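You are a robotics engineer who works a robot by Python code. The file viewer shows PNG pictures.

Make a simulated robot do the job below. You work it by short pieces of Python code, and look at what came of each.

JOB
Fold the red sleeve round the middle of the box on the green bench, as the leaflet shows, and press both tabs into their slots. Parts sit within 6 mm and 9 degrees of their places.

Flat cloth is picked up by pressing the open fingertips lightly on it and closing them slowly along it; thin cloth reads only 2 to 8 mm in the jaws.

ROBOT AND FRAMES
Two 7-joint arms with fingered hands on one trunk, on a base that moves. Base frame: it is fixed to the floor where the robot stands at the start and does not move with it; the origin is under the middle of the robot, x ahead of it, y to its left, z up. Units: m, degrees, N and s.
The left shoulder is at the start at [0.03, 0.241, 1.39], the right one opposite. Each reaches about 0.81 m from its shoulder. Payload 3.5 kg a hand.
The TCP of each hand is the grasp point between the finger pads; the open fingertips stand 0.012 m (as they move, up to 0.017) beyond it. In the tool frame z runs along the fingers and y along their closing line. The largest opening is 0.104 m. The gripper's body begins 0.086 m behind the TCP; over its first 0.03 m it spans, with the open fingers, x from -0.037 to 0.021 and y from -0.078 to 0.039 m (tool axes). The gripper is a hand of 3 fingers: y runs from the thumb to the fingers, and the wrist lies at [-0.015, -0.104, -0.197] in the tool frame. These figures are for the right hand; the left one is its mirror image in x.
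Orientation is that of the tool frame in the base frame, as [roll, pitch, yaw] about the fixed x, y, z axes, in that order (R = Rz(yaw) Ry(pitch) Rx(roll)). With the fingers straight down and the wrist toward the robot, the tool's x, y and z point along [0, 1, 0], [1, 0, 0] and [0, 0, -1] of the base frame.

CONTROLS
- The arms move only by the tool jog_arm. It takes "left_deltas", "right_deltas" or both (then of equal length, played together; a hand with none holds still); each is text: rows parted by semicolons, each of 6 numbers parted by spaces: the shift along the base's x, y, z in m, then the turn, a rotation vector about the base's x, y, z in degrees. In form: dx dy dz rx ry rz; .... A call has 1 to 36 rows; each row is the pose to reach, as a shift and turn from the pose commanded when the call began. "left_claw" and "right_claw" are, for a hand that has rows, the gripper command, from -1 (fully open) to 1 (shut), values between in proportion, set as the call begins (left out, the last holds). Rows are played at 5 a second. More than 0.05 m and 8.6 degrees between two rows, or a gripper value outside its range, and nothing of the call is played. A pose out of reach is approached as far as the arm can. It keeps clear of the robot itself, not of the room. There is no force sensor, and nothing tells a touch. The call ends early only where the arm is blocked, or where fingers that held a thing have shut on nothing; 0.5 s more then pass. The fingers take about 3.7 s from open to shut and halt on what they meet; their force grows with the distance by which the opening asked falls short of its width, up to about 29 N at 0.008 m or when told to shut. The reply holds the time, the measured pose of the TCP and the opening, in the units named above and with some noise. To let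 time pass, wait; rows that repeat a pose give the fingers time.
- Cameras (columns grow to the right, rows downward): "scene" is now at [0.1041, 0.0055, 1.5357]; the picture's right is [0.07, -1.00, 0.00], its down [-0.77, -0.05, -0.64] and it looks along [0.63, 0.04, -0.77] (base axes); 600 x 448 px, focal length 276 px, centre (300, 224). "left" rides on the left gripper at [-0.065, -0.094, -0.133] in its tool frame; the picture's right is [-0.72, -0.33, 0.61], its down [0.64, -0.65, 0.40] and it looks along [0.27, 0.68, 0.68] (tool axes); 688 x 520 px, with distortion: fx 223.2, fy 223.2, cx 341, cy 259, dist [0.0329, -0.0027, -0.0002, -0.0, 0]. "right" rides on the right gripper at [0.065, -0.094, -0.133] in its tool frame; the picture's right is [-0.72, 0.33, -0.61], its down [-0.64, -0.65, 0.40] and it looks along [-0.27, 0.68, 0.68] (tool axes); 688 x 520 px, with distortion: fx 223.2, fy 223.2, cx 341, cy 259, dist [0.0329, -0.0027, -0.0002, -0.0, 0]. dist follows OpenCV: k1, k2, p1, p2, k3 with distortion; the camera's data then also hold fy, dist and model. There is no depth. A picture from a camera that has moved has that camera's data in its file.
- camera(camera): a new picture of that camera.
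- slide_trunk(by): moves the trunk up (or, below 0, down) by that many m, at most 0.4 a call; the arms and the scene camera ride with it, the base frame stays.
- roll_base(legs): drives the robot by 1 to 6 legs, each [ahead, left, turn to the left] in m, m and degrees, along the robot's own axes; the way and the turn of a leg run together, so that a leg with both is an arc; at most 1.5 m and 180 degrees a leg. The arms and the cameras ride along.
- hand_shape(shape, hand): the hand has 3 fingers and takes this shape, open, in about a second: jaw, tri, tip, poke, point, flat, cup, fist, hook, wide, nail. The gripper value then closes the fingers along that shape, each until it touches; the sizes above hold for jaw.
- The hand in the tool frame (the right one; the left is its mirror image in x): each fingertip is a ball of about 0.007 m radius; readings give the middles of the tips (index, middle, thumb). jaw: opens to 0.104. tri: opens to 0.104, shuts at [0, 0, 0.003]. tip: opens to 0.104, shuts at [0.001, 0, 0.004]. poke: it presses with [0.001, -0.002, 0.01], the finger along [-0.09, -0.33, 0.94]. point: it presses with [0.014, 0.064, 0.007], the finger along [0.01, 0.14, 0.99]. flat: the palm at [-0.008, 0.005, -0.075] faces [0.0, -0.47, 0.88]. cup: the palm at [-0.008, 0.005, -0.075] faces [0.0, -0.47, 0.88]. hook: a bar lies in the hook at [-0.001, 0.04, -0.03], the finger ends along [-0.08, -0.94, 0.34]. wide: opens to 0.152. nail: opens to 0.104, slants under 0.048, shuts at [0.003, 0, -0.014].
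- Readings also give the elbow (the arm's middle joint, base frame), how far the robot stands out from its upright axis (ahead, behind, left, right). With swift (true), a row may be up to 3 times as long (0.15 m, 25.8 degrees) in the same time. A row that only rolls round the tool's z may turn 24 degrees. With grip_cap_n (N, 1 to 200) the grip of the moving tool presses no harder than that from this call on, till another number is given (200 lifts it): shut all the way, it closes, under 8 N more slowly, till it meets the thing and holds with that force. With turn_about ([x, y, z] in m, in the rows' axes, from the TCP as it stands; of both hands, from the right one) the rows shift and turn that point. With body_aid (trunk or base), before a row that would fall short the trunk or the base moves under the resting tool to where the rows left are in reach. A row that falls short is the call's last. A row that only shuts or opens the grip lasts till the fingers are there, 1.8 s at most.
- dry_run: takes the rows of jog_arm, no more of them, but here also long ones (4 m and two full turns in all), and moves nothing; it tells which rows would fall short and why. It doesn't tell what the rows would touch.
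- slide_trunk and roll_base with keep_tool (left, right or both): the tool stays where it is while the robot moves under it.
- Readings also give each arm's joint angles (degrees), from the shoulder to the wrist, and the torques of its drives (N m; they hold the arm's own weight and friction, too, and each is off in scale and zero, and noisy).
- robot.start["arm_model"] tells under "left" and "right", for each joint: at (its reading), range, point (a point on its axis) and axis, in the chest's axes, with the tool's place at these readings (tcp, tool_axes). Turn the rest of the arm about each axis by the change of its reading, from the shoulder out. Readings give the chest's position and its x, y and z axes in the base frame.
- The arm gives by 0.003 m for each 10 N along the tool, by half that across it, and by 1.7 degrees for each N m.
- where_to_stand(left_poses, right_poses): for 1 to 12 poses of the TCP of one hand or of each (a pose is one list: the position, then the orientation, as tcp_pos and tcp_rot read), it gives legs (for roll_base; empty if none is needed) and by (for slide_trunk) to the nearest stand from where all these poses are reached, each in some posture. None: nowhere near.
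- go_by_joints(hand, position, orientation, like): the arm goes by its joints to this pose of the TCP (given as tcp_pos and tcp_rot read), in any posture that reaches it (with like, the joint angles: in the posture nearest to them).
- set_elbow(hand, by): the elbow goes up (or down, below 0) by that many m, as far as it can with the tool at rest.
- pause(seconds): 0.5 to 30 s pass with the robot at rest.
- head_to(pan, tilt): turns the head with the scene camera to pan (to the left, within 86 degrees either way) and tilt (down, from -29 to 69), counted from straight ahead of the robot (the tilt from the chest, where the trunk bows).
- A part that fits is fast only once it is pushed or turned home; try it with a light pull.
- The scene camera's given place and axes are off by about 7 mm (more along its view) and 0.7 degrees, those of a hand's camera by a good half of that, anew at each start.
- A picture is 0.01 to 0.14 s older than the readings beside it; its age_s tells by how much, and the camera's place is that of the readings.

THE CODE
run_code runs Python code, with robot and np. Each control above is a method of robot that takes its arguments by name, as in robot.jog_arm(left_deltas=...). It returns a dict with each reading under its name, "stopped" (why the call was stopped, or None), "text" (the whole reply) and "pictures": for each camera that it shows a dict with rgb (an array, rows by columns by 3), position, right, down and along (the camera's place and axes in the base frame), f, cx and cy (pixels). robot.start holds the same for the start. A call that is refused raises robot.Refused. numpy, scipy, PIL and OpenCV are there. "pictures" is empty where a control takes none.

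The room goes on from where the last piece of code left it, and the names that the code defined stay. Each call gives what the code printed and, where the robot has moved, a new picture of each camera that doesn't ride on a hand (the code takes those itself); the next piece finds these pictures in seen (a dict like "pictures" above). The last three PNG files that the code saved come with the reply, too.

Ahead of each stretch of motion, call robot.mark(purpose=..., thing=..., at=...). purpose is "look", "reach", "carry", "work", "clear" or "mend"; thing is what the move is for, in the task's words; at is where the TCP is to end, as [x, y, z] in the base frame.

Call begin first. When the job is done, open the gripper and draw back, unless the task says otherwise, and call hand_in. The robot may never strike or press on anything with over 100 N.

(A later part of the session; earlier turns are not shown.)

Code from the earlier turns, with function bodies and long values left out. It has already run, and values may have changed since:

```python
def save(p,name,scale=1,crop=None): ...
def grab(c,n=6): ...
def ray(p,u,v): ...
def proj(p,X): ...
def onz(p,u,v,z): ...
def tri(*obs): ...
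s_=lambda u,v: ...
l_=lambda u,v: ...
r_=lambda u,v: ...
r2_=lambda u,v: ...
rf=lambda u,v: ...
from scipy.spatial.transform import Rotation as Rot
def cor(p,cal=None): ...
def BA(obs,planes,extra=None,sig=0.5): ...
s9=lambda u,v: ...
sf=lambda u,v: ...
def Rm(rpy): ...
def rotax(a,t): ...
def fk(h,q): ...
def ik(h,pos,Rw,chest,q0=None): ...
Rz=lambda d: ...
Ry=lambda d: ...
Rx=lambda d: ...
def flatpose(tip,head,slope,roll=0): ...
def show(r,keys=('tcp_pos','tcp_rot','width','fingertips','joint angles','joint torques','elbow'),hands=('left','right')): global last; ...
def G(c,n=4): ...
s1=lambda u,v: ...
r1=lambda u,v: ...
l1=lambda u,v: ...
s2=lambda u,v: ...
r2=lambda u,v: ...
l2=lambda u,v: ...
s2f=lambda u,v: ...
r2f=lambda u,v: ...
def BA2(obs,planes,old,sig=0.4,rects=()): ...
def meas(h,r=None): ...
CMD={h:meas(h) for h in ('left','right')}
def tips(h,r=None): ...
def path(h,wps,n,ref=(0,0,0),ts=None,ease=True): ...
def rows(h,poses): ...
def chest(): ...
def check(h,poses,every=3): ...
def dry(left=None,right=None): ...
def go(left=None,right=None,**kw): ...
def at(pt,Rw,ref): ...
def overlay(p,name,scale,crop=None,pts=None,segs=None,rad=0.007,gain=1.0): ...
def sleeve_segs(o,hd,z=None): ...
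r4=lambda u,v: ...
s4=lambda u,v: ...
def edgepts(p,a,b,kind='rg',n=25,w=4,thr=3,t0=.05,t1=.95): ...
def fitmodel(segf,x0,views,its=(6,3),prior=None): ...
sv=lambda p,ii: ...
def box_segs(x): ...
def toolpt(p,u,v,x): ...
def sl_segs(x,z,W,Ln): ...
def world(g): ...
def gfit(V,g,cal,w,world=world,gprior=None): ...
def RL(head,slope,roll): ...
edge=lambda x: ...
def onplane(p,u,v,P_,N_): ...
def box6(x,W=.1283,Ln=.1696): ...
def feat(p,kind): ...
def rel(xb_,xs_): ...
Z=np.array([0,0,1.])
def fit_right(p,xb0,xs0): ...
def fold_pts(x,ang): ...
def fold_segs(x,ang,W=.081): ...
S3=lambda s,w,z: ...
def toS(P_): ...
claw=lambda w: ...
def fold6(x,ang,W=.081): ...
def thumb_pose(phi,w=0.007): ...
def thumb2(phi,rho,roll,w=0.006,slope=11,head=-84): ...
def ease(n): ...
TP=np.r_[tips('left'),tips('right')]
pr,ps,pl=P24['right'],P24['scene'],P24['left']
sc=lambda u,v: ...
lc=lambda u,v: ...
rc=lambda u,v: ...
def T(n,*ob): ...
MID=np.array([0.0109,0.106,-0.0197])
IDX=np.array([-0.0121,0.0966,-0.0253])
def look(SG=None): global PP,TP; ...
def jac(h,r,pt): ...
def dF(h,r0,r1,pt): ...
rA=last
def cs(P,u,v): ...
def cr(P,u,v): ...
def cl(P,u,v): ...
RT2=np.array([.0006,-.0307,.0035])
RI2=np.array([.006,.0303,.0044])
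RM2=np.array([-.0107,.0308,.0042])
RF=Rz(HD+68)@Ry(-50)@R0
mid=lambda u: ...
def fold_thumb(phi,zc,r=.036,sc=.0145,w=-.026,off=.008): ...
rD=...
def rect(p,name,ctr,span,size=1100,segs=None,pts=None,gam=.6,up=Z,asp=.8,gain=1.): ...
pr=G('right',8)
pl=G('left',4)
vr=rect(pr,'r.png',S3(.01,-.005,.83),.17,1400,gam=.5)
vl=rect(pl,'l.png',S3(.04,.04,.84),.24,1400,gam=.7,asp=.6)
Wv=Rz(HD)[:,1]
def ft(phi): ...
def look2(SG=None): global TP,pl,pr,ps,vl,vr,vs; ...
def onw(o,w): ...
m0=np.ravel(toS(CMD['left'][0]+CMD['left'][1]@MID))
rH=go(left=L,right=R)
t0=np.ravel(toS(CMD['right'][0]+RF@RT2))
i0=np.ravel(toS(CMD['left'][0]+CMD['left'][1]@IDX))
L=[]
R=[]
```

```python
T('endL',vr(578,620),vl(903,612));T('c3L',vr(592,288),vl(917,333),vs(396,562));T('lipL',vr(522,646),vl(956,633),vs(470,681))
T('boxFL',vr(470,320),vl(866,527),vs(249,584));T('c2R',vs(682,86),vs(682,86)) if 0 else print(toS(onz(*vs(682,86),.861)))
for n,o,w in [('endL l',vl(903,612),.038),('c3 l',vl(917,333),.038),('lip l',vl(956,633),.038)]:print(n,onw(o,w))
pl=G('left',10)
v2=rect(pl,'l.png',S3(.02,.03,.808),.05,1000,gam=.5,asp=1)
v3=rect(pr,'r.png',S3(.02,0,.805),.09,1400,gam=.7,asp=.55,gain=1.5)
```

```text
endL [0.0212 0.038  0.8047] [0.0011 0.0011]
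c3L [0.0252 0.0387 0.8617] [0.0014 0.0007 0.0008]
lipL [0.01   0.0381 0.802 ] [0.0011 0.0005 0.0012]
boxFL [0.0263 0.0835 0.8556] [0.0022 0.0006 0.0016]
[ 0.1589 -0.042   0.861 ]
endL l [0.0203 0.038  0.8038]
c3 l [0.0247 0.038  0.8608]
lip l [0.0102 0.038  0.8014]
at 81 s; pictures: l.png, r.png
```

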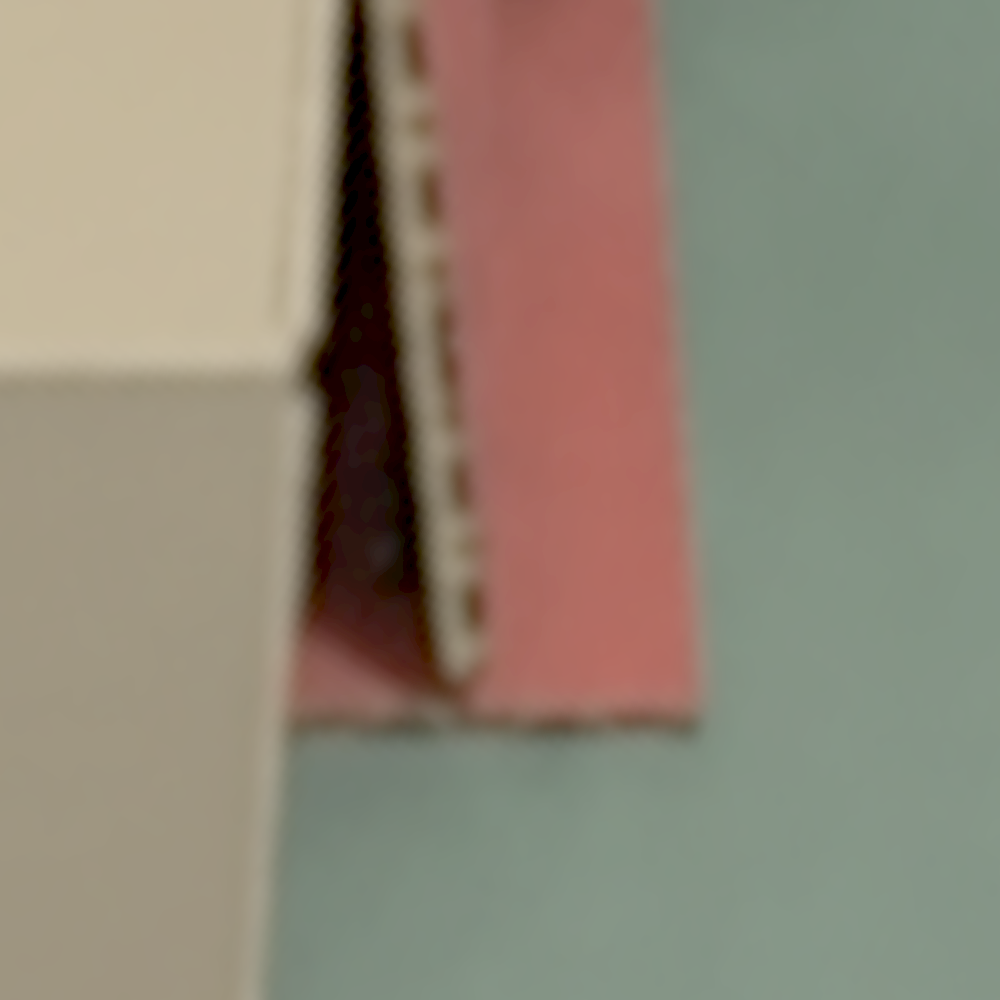

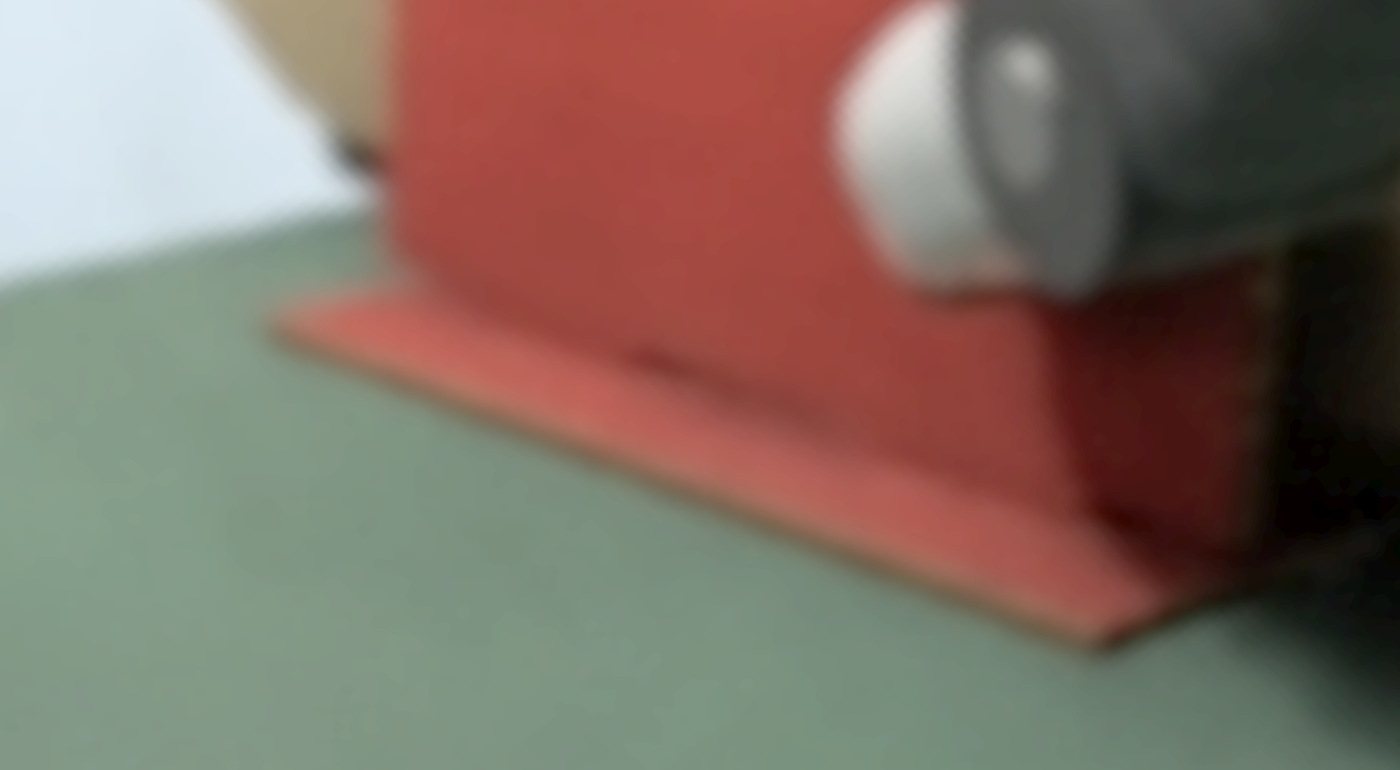

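```python
t0=np.ravel(toS(CMD['right'][0]+RF@RT2))
R=[at(S3(t0[0]+.0028*u,t0[1],t0[2]-.0015*u),RF,RT2) for u in ease(4)]
robot.mark(purpose='work',thing='tabs of the red sleeve',at=R[-1][0].tolist())
rJ=go(right=R);dF('left',rA,rJ,IDX);dF('right',rD,rJ,RT2)
def look3():
    global pr,pl,ps,v2,v3,vl,TP
    pr=G('right',8);pl=G('left',8);TP=np.r_[tips('left'),tips('right')];print(toS(TP))
    vl=rect(pl,'l0.png',S3(.06,.04,.84),.25,1400,gam=.7,asp=.6)
    v2=rect(pl,'l.png',S3(.02,.03,.808),.05,1000,gam=.5,asp=.8)
    v3=rect(pr,'r.png',S3(.02,0,.83),.12,1400,gam=.7,asp=.85,gain=1.4)
look3()
```

```text
t 82.5 stopped None
  right tcp_pos [0.6229, 0.2781, 0.8506]
  right tcp_rot [130.0, -0.1, 150.2]
  right width 0.0473
  right fingertips [[0.005, 0.03, 0.0033], [-0.0115, 0.0308, 0.0034], [-0.0002, -0.0325, 0.0031]]
  right joint angles [25.6, 25.8, -74.1, 105.5, -69.7, -11.8, 95.2]
  right joint torques [4.79, -0.1, 4.51, 3.16, -0.31, -0.54, -0.23]
  right elbow [0.4323, -0.1761, 0.9409]
 base [0.2744, 0.1679, -0.3] chest [0.3174, 0.1692, 1.2113] [0.9924, -0.0068, -0.1227]
  right err mm [-1.7  1.6  1.8] deg [0.05 0.09 0.2 ] tips [[0.6294, 0.2995, 0.8715], [0.644, 0.2918, 0.872], [0.6138, 0.262, 0.8237]]
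left dtau [-1.13  0.48 -2.1  -0.82 -0.98 -0.85 -0.18] force by hand (s,w,z) [-1.8  0.1 -4.5] fit [-2.45  0.68 -1.98 -1.03 -0.91 -0.8  -0.21]
right dtau [ 0.35  0.64  1.04 -0.58 -0.13 -0.72 -0.1 ] force by hand (s,w,z) [ 2.9 -0.7 -0.2] fit [ 0.98  0.87  1.32 -0.73 -0.16 -0.6  -0.18]
[[ 0.141  -0.0181  0.8643]
 [ 0.1653 -0.0207  0.863 ]
 [ 0.0998  0.0149  0.8742]
 [ 0.0249  0.0121  0.8715]
 [ 0.0405  0.0067  0.872 ]
 [ 0.0152 -0.0274  0.8237]]
at 83 s; pictures: scene, l0.png, l.png, r.png
```

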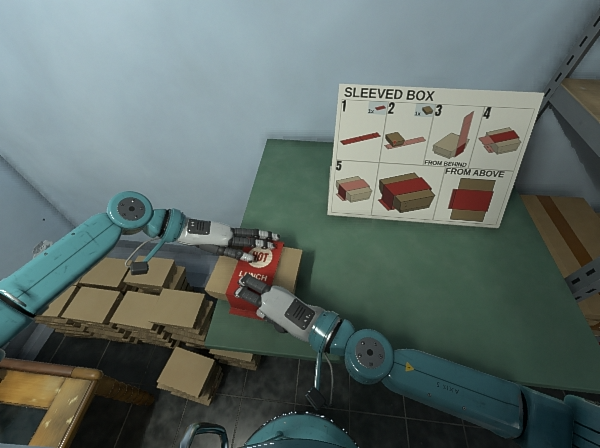

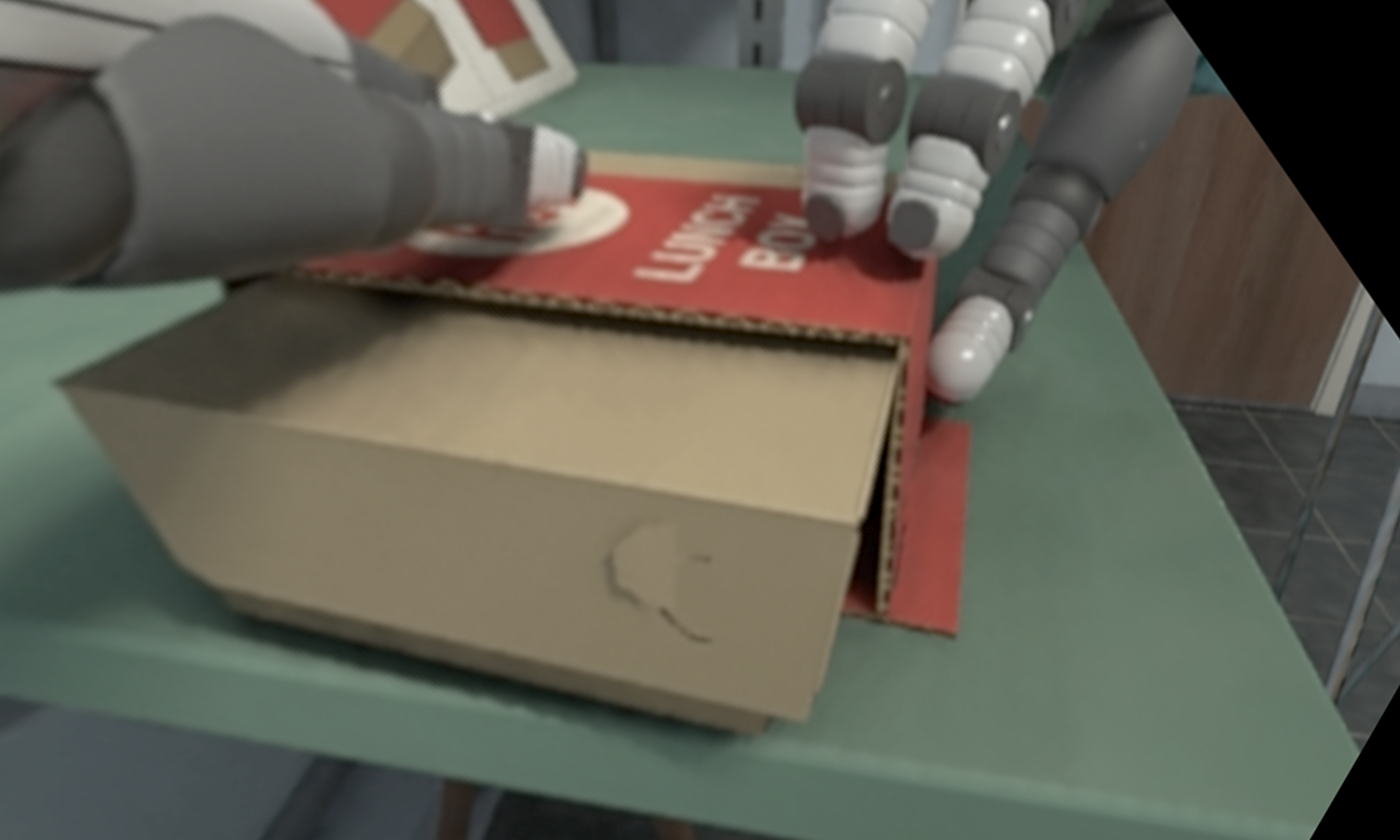

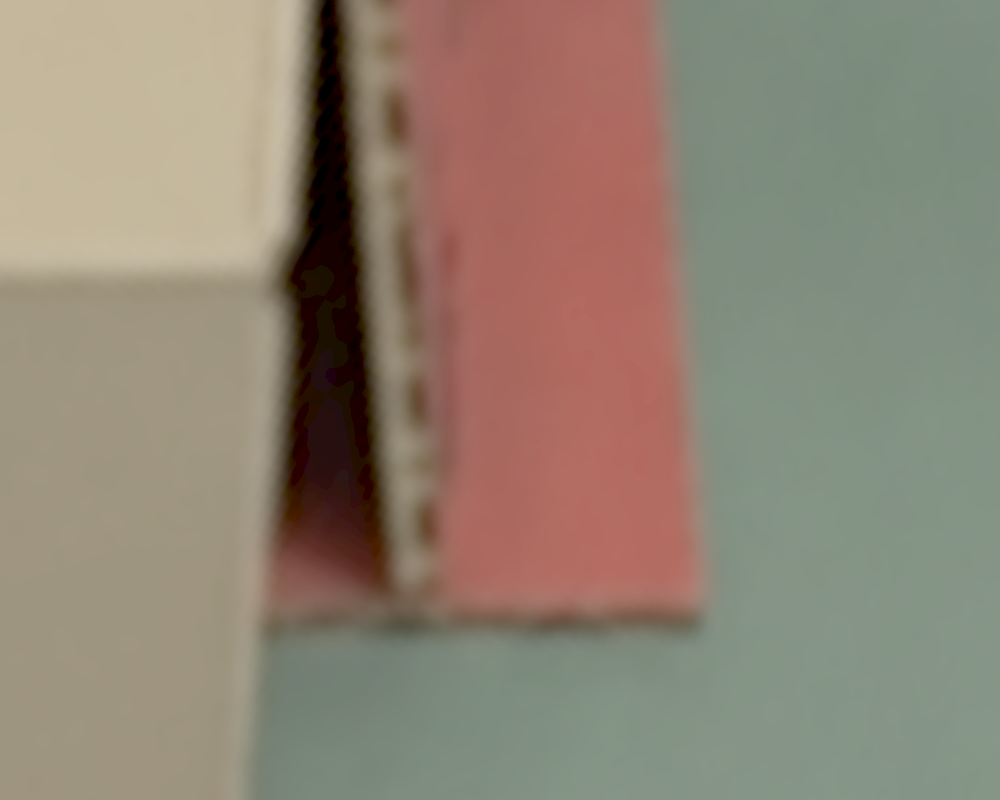

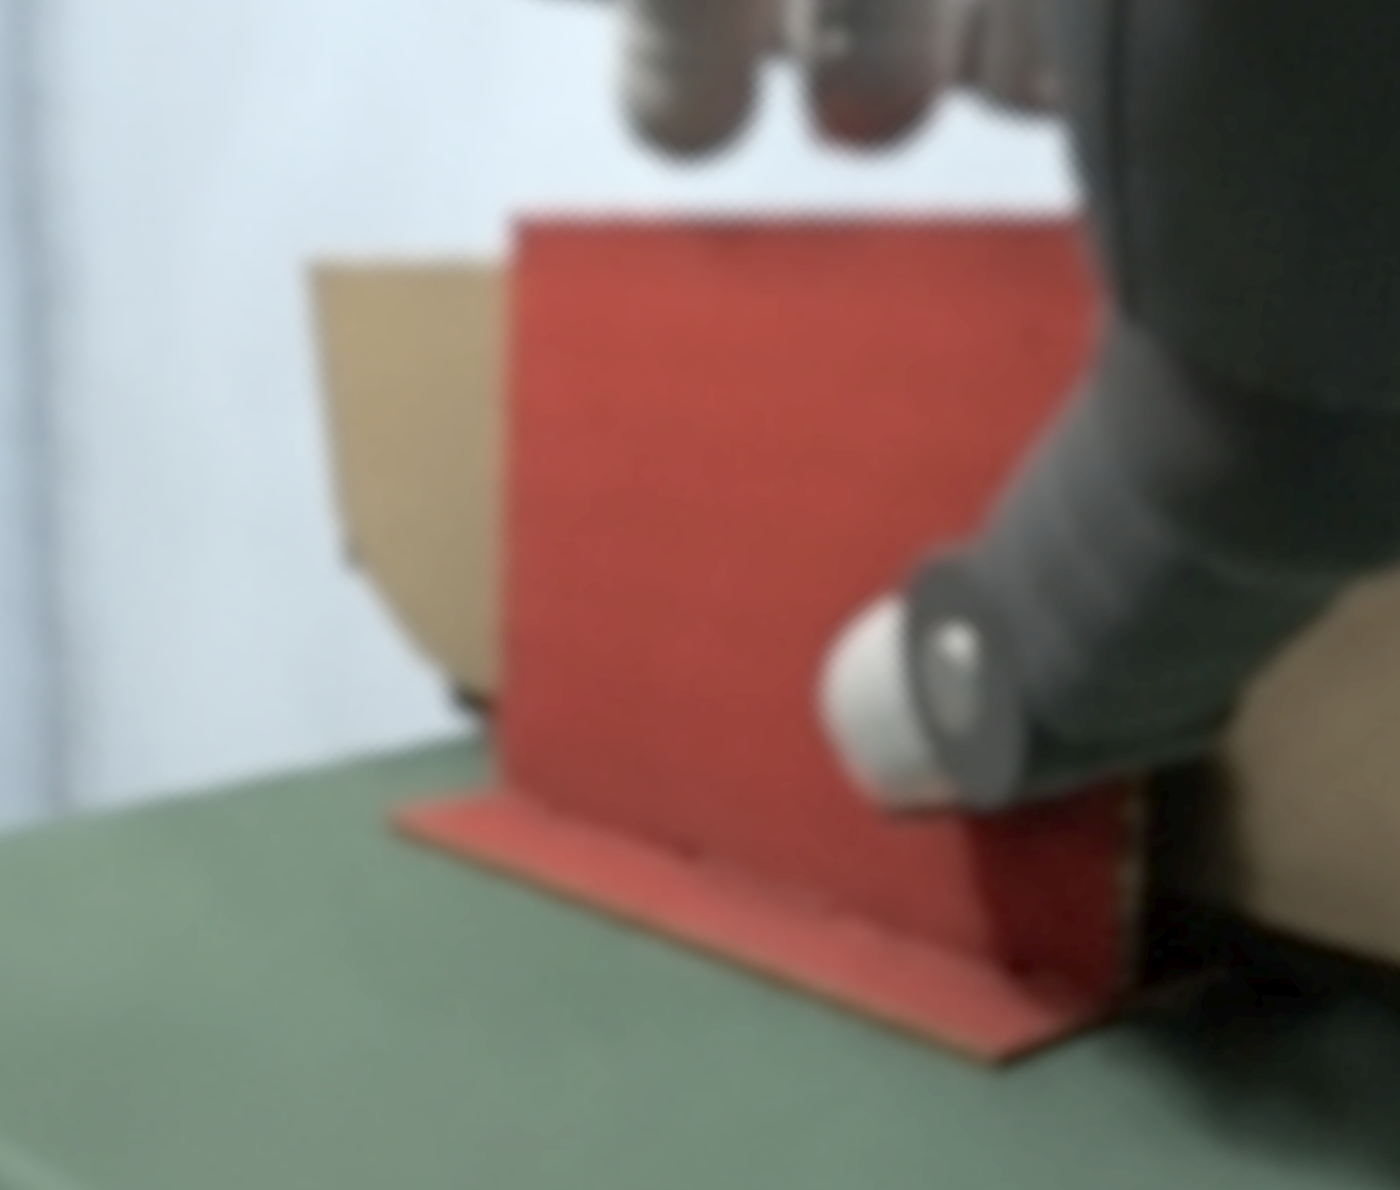

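```python
t0=np.ravel(toS(CMD['right'][0]+RF@RT2))
RP=lambda a:Rot.from_rotvec(Wv*np.radians(a)).as_matrix()@RF
R=[at(S3(t0[0]-.001*min(1,2*u),t0[1]-.002*min(1,2*u),t0[2]-.0115*u),RP(3*min(1,2.5*u)),RT2) for u in ease(8)]
print([np.ravel(toS(R[-1][0]+R[-1][1]@k)).round(4) for k in (RT2,RI2,RM2)])
robot.mark(purpose='work',thing='tabs of the red sleeve',at=R[-1][0].tolist())
rK=go(right=R);dF('left',rA,rK,IDX);dF('right',rD,rK,RI2)
look3()
```

```text
[array([ 0.0159, -0.029 ,  0.8115]), array([0.0277, 0.0102, 0.8571]), array([0.0433, 0.0043, 0.8568])]
t 84.7 stopped None
  right tcp_pos [0.6243, 0.2745, 0.8439]
  right tcp_rot [130.1, -2.6, 149.9]
  right width 0.0501
  right fingertips [[0.0058, 0.032, 0.0039], [-0.0114, 0.0348, 0.0039], [-0.0002, -0.0325, 0.0031]]
  right joint angles [22.2, 24.9, -70.0, 104.2, -72.4, -8.3, 98.2]
  right joint torques [1.81, 2.01, 1.27, -1.0, 0.13, 0.0, -0.3]
  right elbow [0.4184, -0.1742, 0.9352]
 base [0.2744, 0.1679, -0.3] chest [0.3164, 0.169, 1.2115] [0.9925, -0.0068, -0.1224]
  right err mm [-0.4 -0.   7. ] deg [ 0.75 -0.66 -0.12] tips [[0.632, 0.2973, 0.8661], [0.6478, 0.2902, 0.8675], [0.6141, 0.259, 0.8171]]
left dtau [-1.71  0.57 -2.06 -0.67 -0.79 -1.   -0.24] force by hand (s,w,z) [-2.8  0.3 -3.8] fit [-2.47  0.69 -1.98 -0.77 -0.76 -0.97 -0.25]
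right dtau [-2.63  2.75 -2.2  -4.74  0.31 -0.18 -0.17] force by hand (s,w,z) [  2.    3.  -10.5] fit [-2.25  2.92 -1.54 -5.02  0.12 -0.05 -0.23]
[[ 0.1417 -0.018   0.8643]
 [ 0.167  -0.021   0.8626]
 [ 0.1014  0.0144  0.8738]
 [ 0.0277  0.0103  0.8661]
 [ 0.0445  0.0057  0.8675]
 [ 0.0159 -0.0303  0.8171]]
at 85 s; pictures: scene, l0.png, l.png, r.png
```

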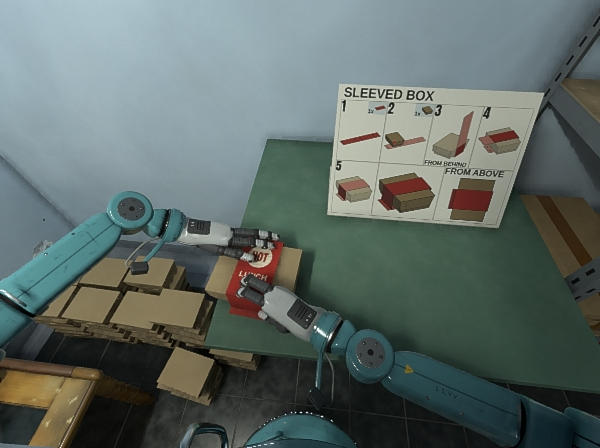

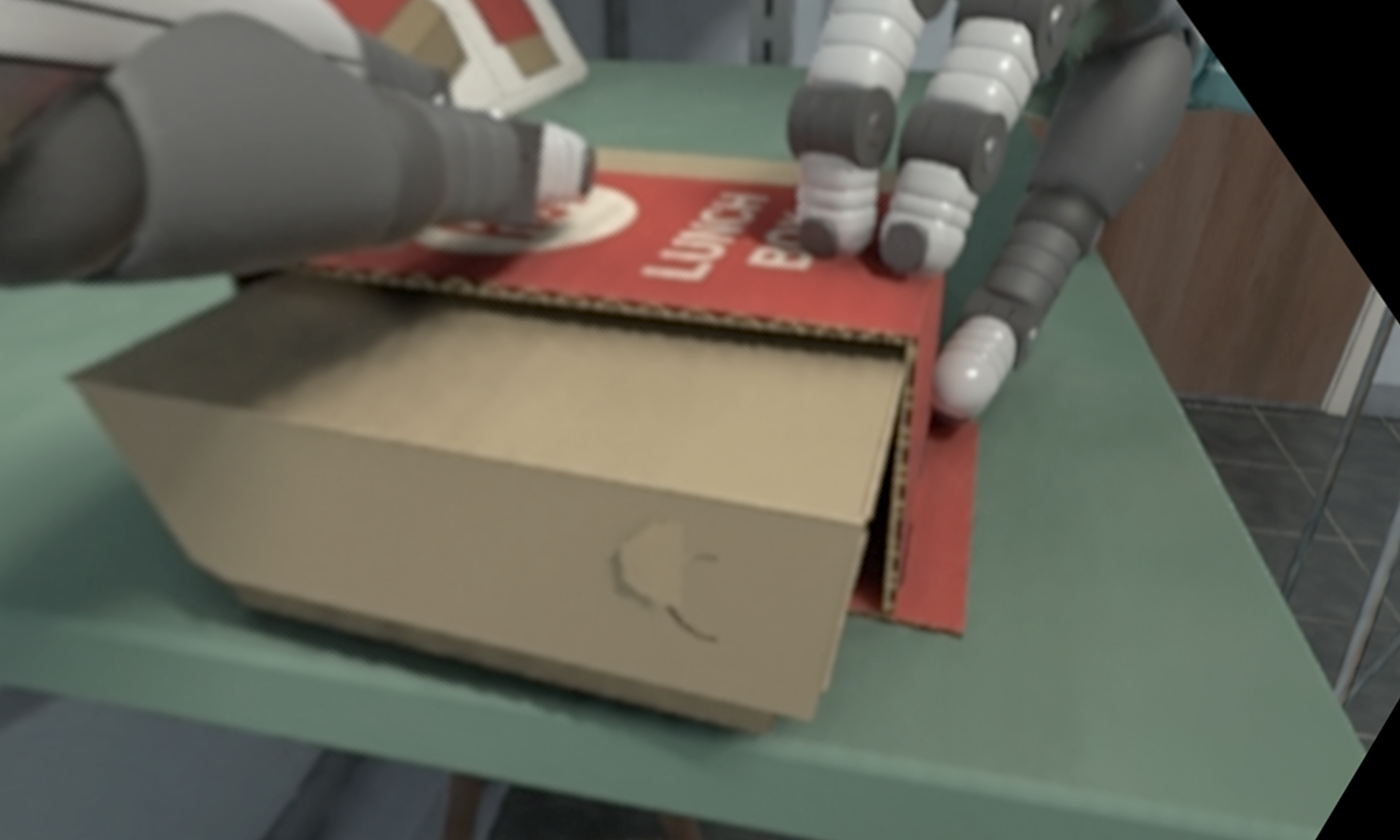

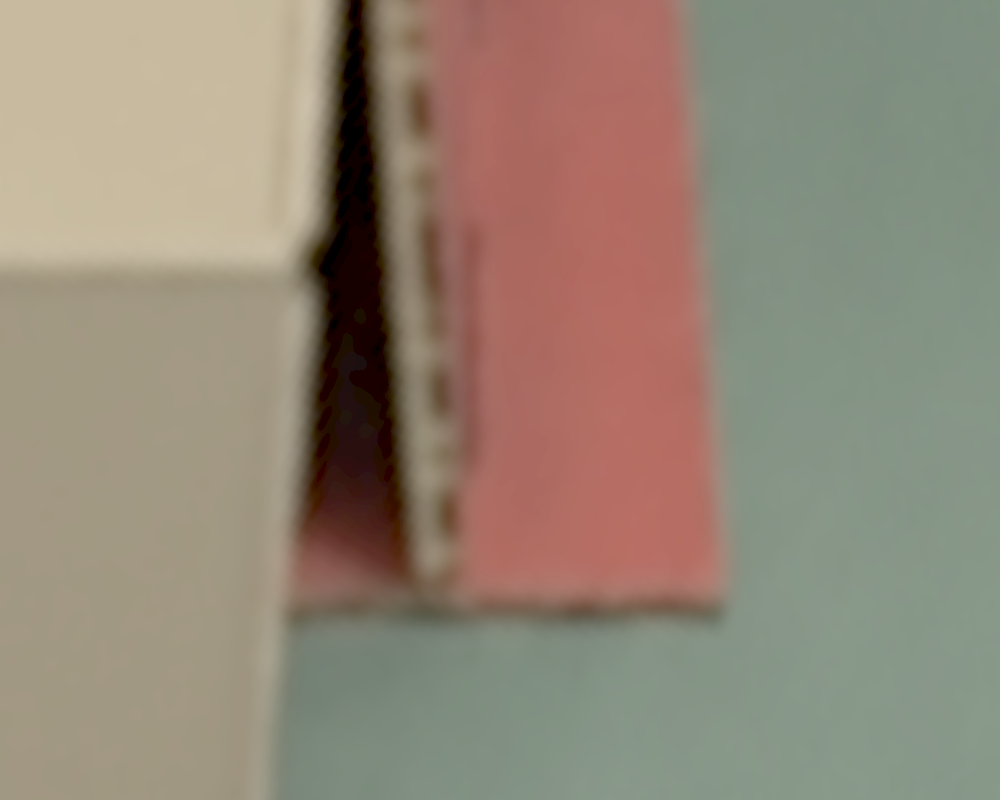

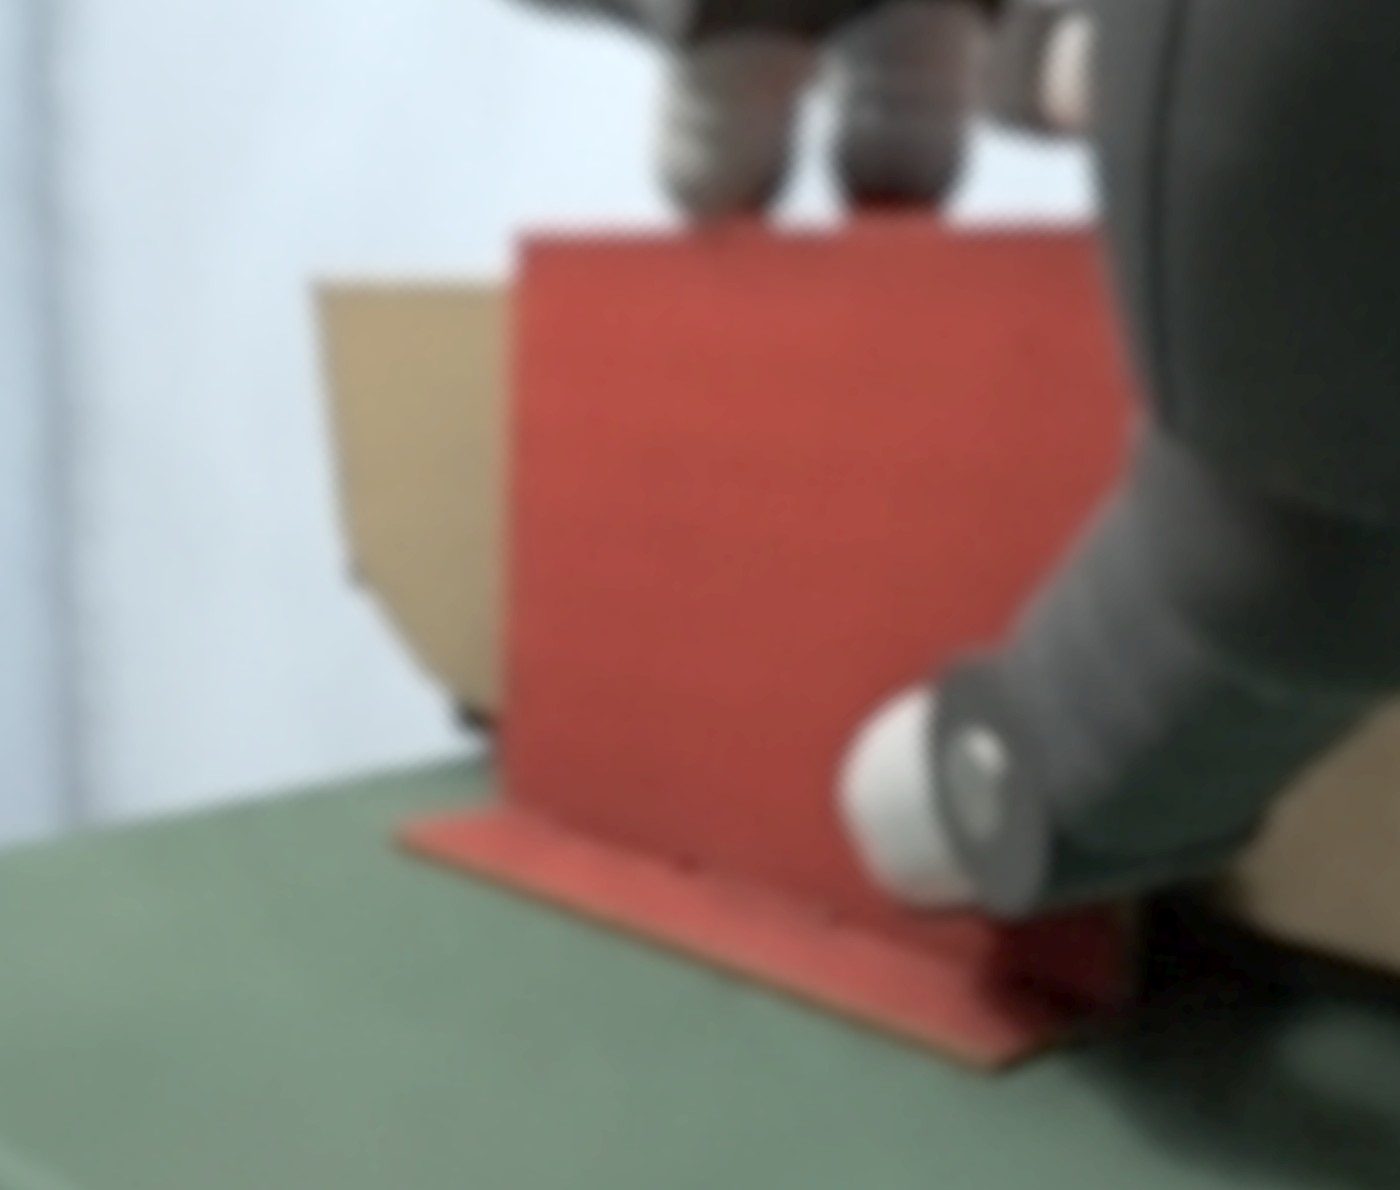

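```python
t0=np.ravel(toS(CMD['right'][0]+CMD['right'][1]@RT2));pL,RL_=CMD['left']
R=[at(S3(t0[0]+.0012*u,t0[1],t0[2]+.017*u),RP(3),RT2) for u in ease(7)]
L=[(pL+Z*.0055*min(1,2*u),RL_) for u in ease(7)]
robot.mark(purpose='work',thing='tabs of the red sleeve',at=R[-1][0].tolist())
rL=go(left=L,right=R);dF('left',rA,rL,IDX);dF('right',rD,rL,RT2)
look3()
```

```text
t 86.5 stopped None
  left tcp_pos [0.7382, 0.3388, 0.819]
  left tcp_rot [164.2, -1.9, 9.8]
  left width 0.0002
  left fingertips [[-0.0119, 0.0938, -0.0221], [0.0107, 0.1059, -0.0196], [-0.0397, 0.0569, -0.0468]]
  left joint angles [32.7, 41.5, -36.5, 88.9, 94.4, -60.6, -68.6]
  left joint torques [6.5, 4.98, 2.9, 1.88, -0.3, -0.28, -0.11]
  left elbow [0.4625, 0.5948, 1.0029]
  right tcp_pos [0.6247, 0.2761, 0.8546]
  right tcp_rot [131.1, -2.8, 149.9]
  right width 0.0477
  right fingertips [[0.0061, 0.029, 0.0037], [-0.0103, 0.0311, 0.0044], [-0.0002, -0.0325, 0.0031]]
  right joint angles [29.2, 26.8, -77.1, 106.8, -61.9, -14.4, 93.1]
  right joint torques [5.03, -1.32, 3.52, 4.01, -0.14, -0.2, -0.14]
  right elbow [0.446, -0.1839, 0.9476]
 base [0.2744, 0.1679, -0.3] chest [0.3175, 0.1693, 1.2113] [0.9924, -0.0068, -0.1229]
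  left err mm [ 1.8 -2.1  2.8] deg [-0.8  -0.09  0.22] tips [[0.7393, 0.2535, 0.8654], [0.7636, 0.2452, 0.867], [0.7043, 0.2903, 0.8782]]
  right err mm [-1.1  1.8  0.7] deg [-0.01  0.01 -0.07] tips [[0.6312, 0.2976, 0.8743], [0.6464, 0.291, 0.8746], [0.6142, 0.2602, 0.8281]]
left dtau [-1.6   0.23 -1.52 -0.68 -0.61 -0.73 -0.21] force by hand (s,w,z) [-1.9  0.  -3.1] fit [-1.9   0.46 -1.56 -0.6  -0.6  -0.72 -0.19]
right dtau [ 0.59 -0.58  0.05  0.27  0.04 -0.38 -0.01] force by hand (s,w,z) [ 1.5  1.5 -0.1] fit [ 0.63 -0.34  0.62 -0.11 -0.08 -0.21 -0.05]
[[ 0.1405 -0.0165  0.8654]
 [ 0.1658 -0.021   0.867 ]
 [ 0.1002  0.0145  0.8782]
 [ 0.0269  0.0105  0.8743]
 [ 0.0429  0.0063  0.8746]
 [ 0.0158 -0.0291  0.8281]]
at 87 s; pictures: scene, l0.png, l.png, r.png
```

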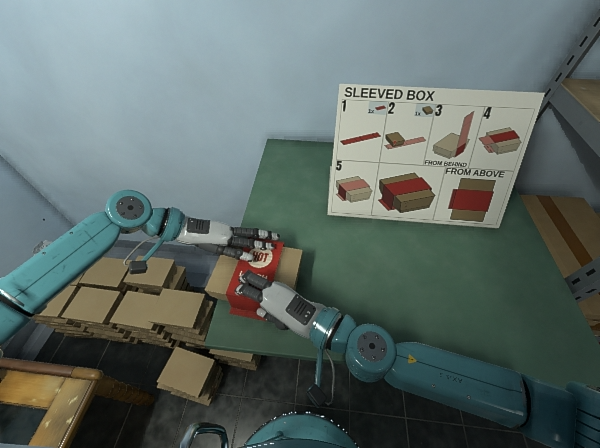

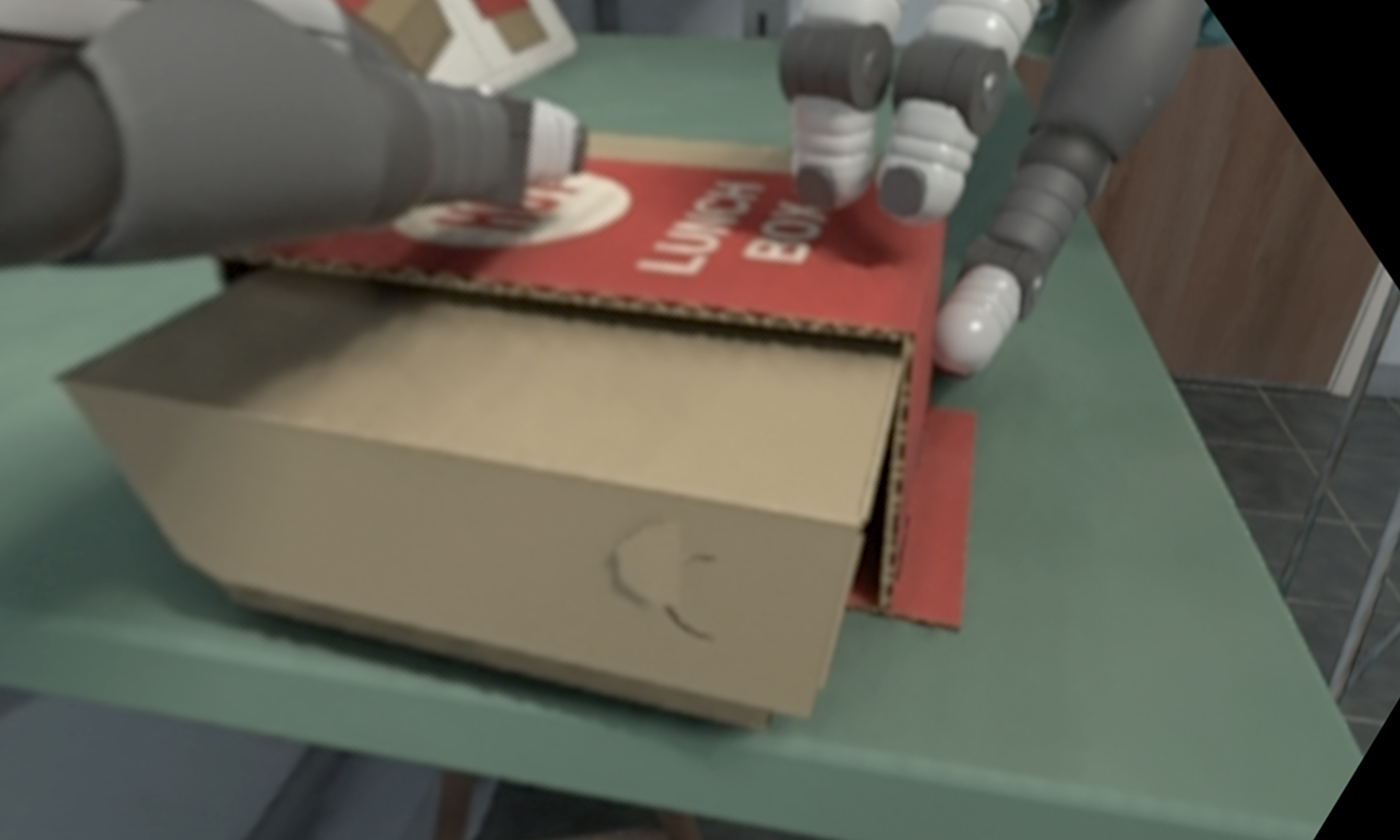

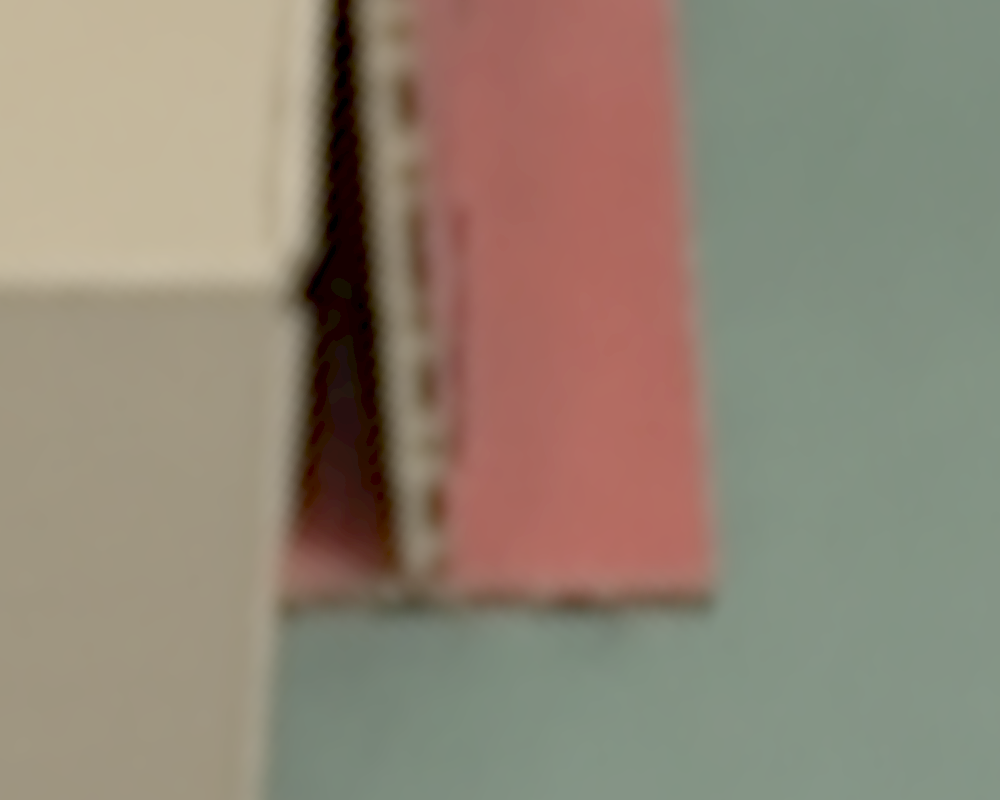

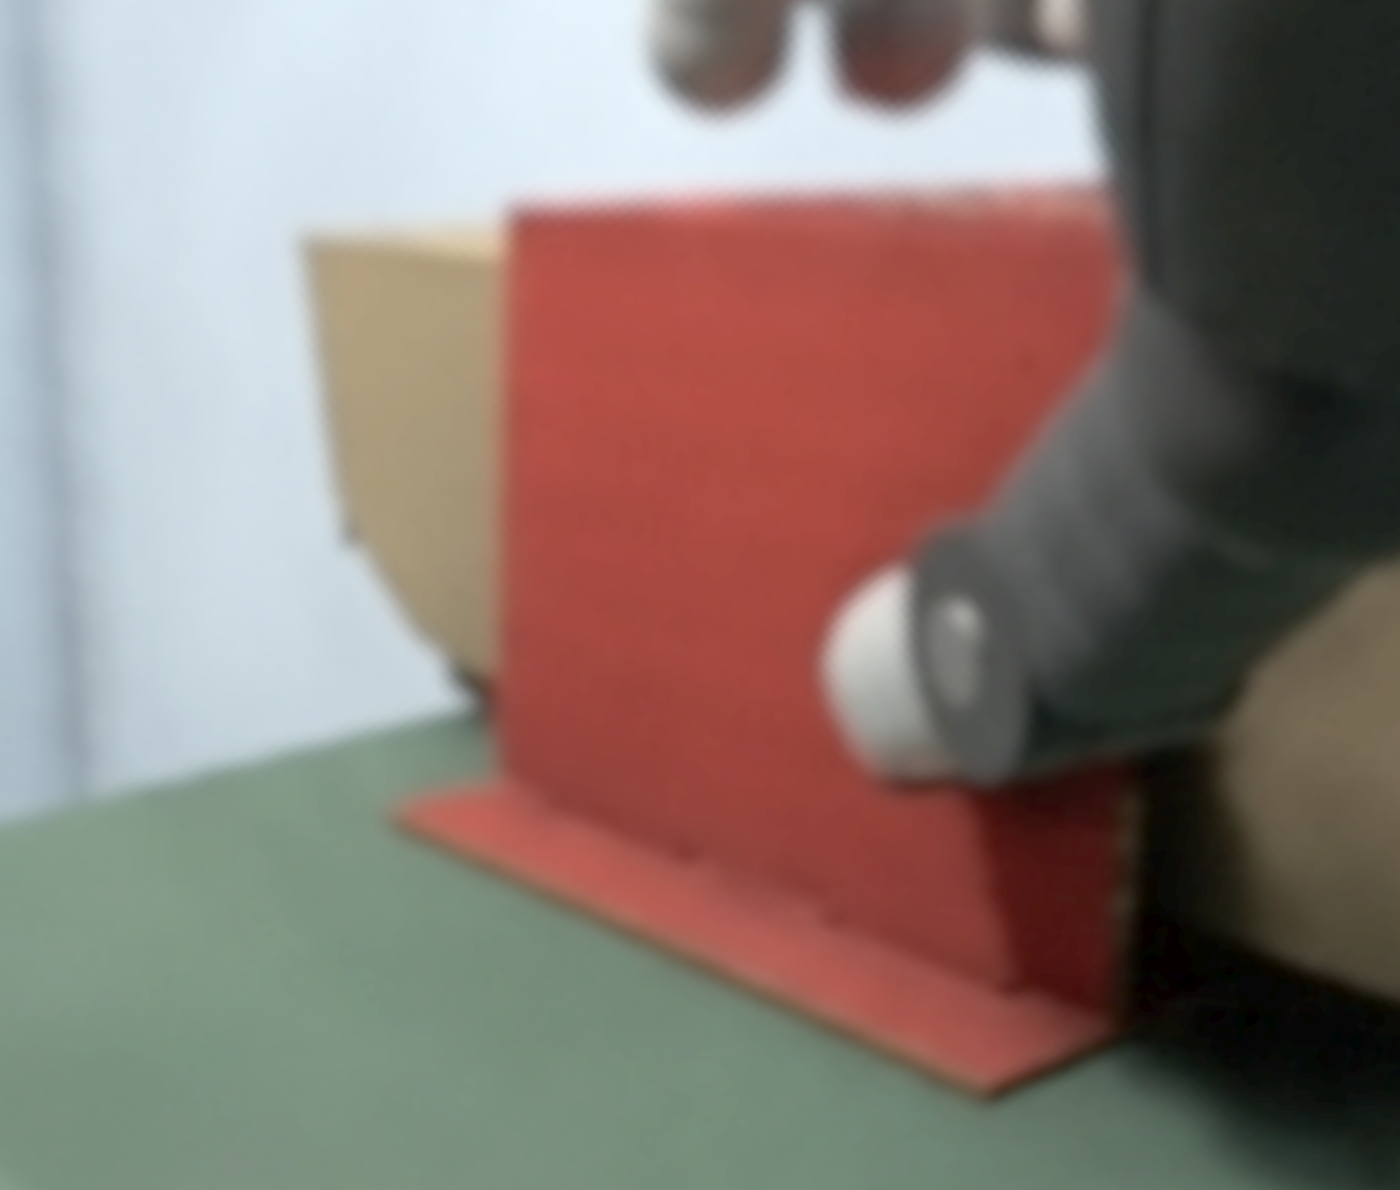

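```python
t0=np.ravel(toS(CMD['right'][0]+CMD['right'][1]@RT2));pL,RL_=CMD['left']
R=[at(S3(t0[0]+.0005*u,t0[1],t0[2]+.008*u**2),RP(3),RT2) for u in ease(6)]
L=[(pL+Z*.014*u,RL_) for u in ease(6)]
robot.mark(purpose='work',thing='tabs of the red sleeve',at=R[-1][0].tolist())
rM=go(left=L,right=R);dF('left',rA,rM,IDX);dF('right',rD,rM,RT2)
look3()
```

```text
t 88.1 stopped None
  left tcp_pos [0.7386, 0.3395, 0.8305]
  left tcp_rot [165.0, -1.7, 9.5]
  left width 0.096
  left fingertips [[-0.0127, 0.0957, -0.0259], [0.0107, 0.1059, -0.0196], [-0.0397, 0.0569, -0.0468]]
  left joint angles [34.5, 43.1, -37.9, 91.1, 94.4, -60.5, -65.7]
  left joint torques [9.68, 4.37, 4.65, 2.82, 0.75, 0.37, 0.08]
  left elbow [0.4646, 0.6037, 1.0119]
  right tcp_pos [0.6272, 0.2751, 0.8622]
  right tcp_rot [131.2, -2.7, 150.0]
  right width 0.0482
  right fingertips [[0.0061, 0.029, 0.0037], [-0.0103, 0.0311, 0.0044], [-0.0002, -0.0325, 0.0031]]
  right joint angles [30.9, 27.6, -78.5, 108.2, -59.2, -15.6, 91.9]
  right joint torques [5.14, -0.39, 3.6, 4.17, -0.09, 0.05, -0.14]
  right elbow [0.4504, -0.1851, 0.9528]
 base [0.2744, 0.1679, -0.3] chest [0.3179, 0.1693, 1.211] [0.9923, -0.0068, -0.1234]
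  left err mm [ 2.2 -1.4  0.3] deg [-0.05  0.24 -0.05] tips [[0.7388, 0.2526, 0.8799], [0.7638, 0.2452, 0.8771], [0.7048, 0.2904, 0.8892]]
  right err mm [0.9 0.9 0.3] deg [-0.15 -0.03  0.03] tips [[0.6337, 0.2966, 0.8818], [0.6488, 0.2901, 0.8822], [0.6168, 0.2591, 0.8357]]
left dtau [ 1.58 -0.38  0.23  0.26  0.44 -0.08 -0.02] force by hand (s,w,z) [-1.   0.4  2.1] fit [ 0.55 -0.11  0.47  0.61  0.43 -0.05 -0.01]
right dtau [ 0.7   0.35  0.13  0.43  0.09 -0.13 -0.01] force by hand (s,w,z) [-0.1 -1.8  1.3] fit [ 0.21  0.36  0.31  0.28 -0.04 -0.07 -0.01]
[[ 0.1401 -0.0175  0.8799]
 [ 0.166  -0.021   0.8771]
 [ 0.1007  0.0146  0.8892]
 [ 0.0295  0.0099  0.8818]
 [ 0.0455  0.0058  0.8822]
 [ 0.0185 -0.0297  0.8357]]
at 88 s; pictures: scene, l0.png, l.png, r.png
```

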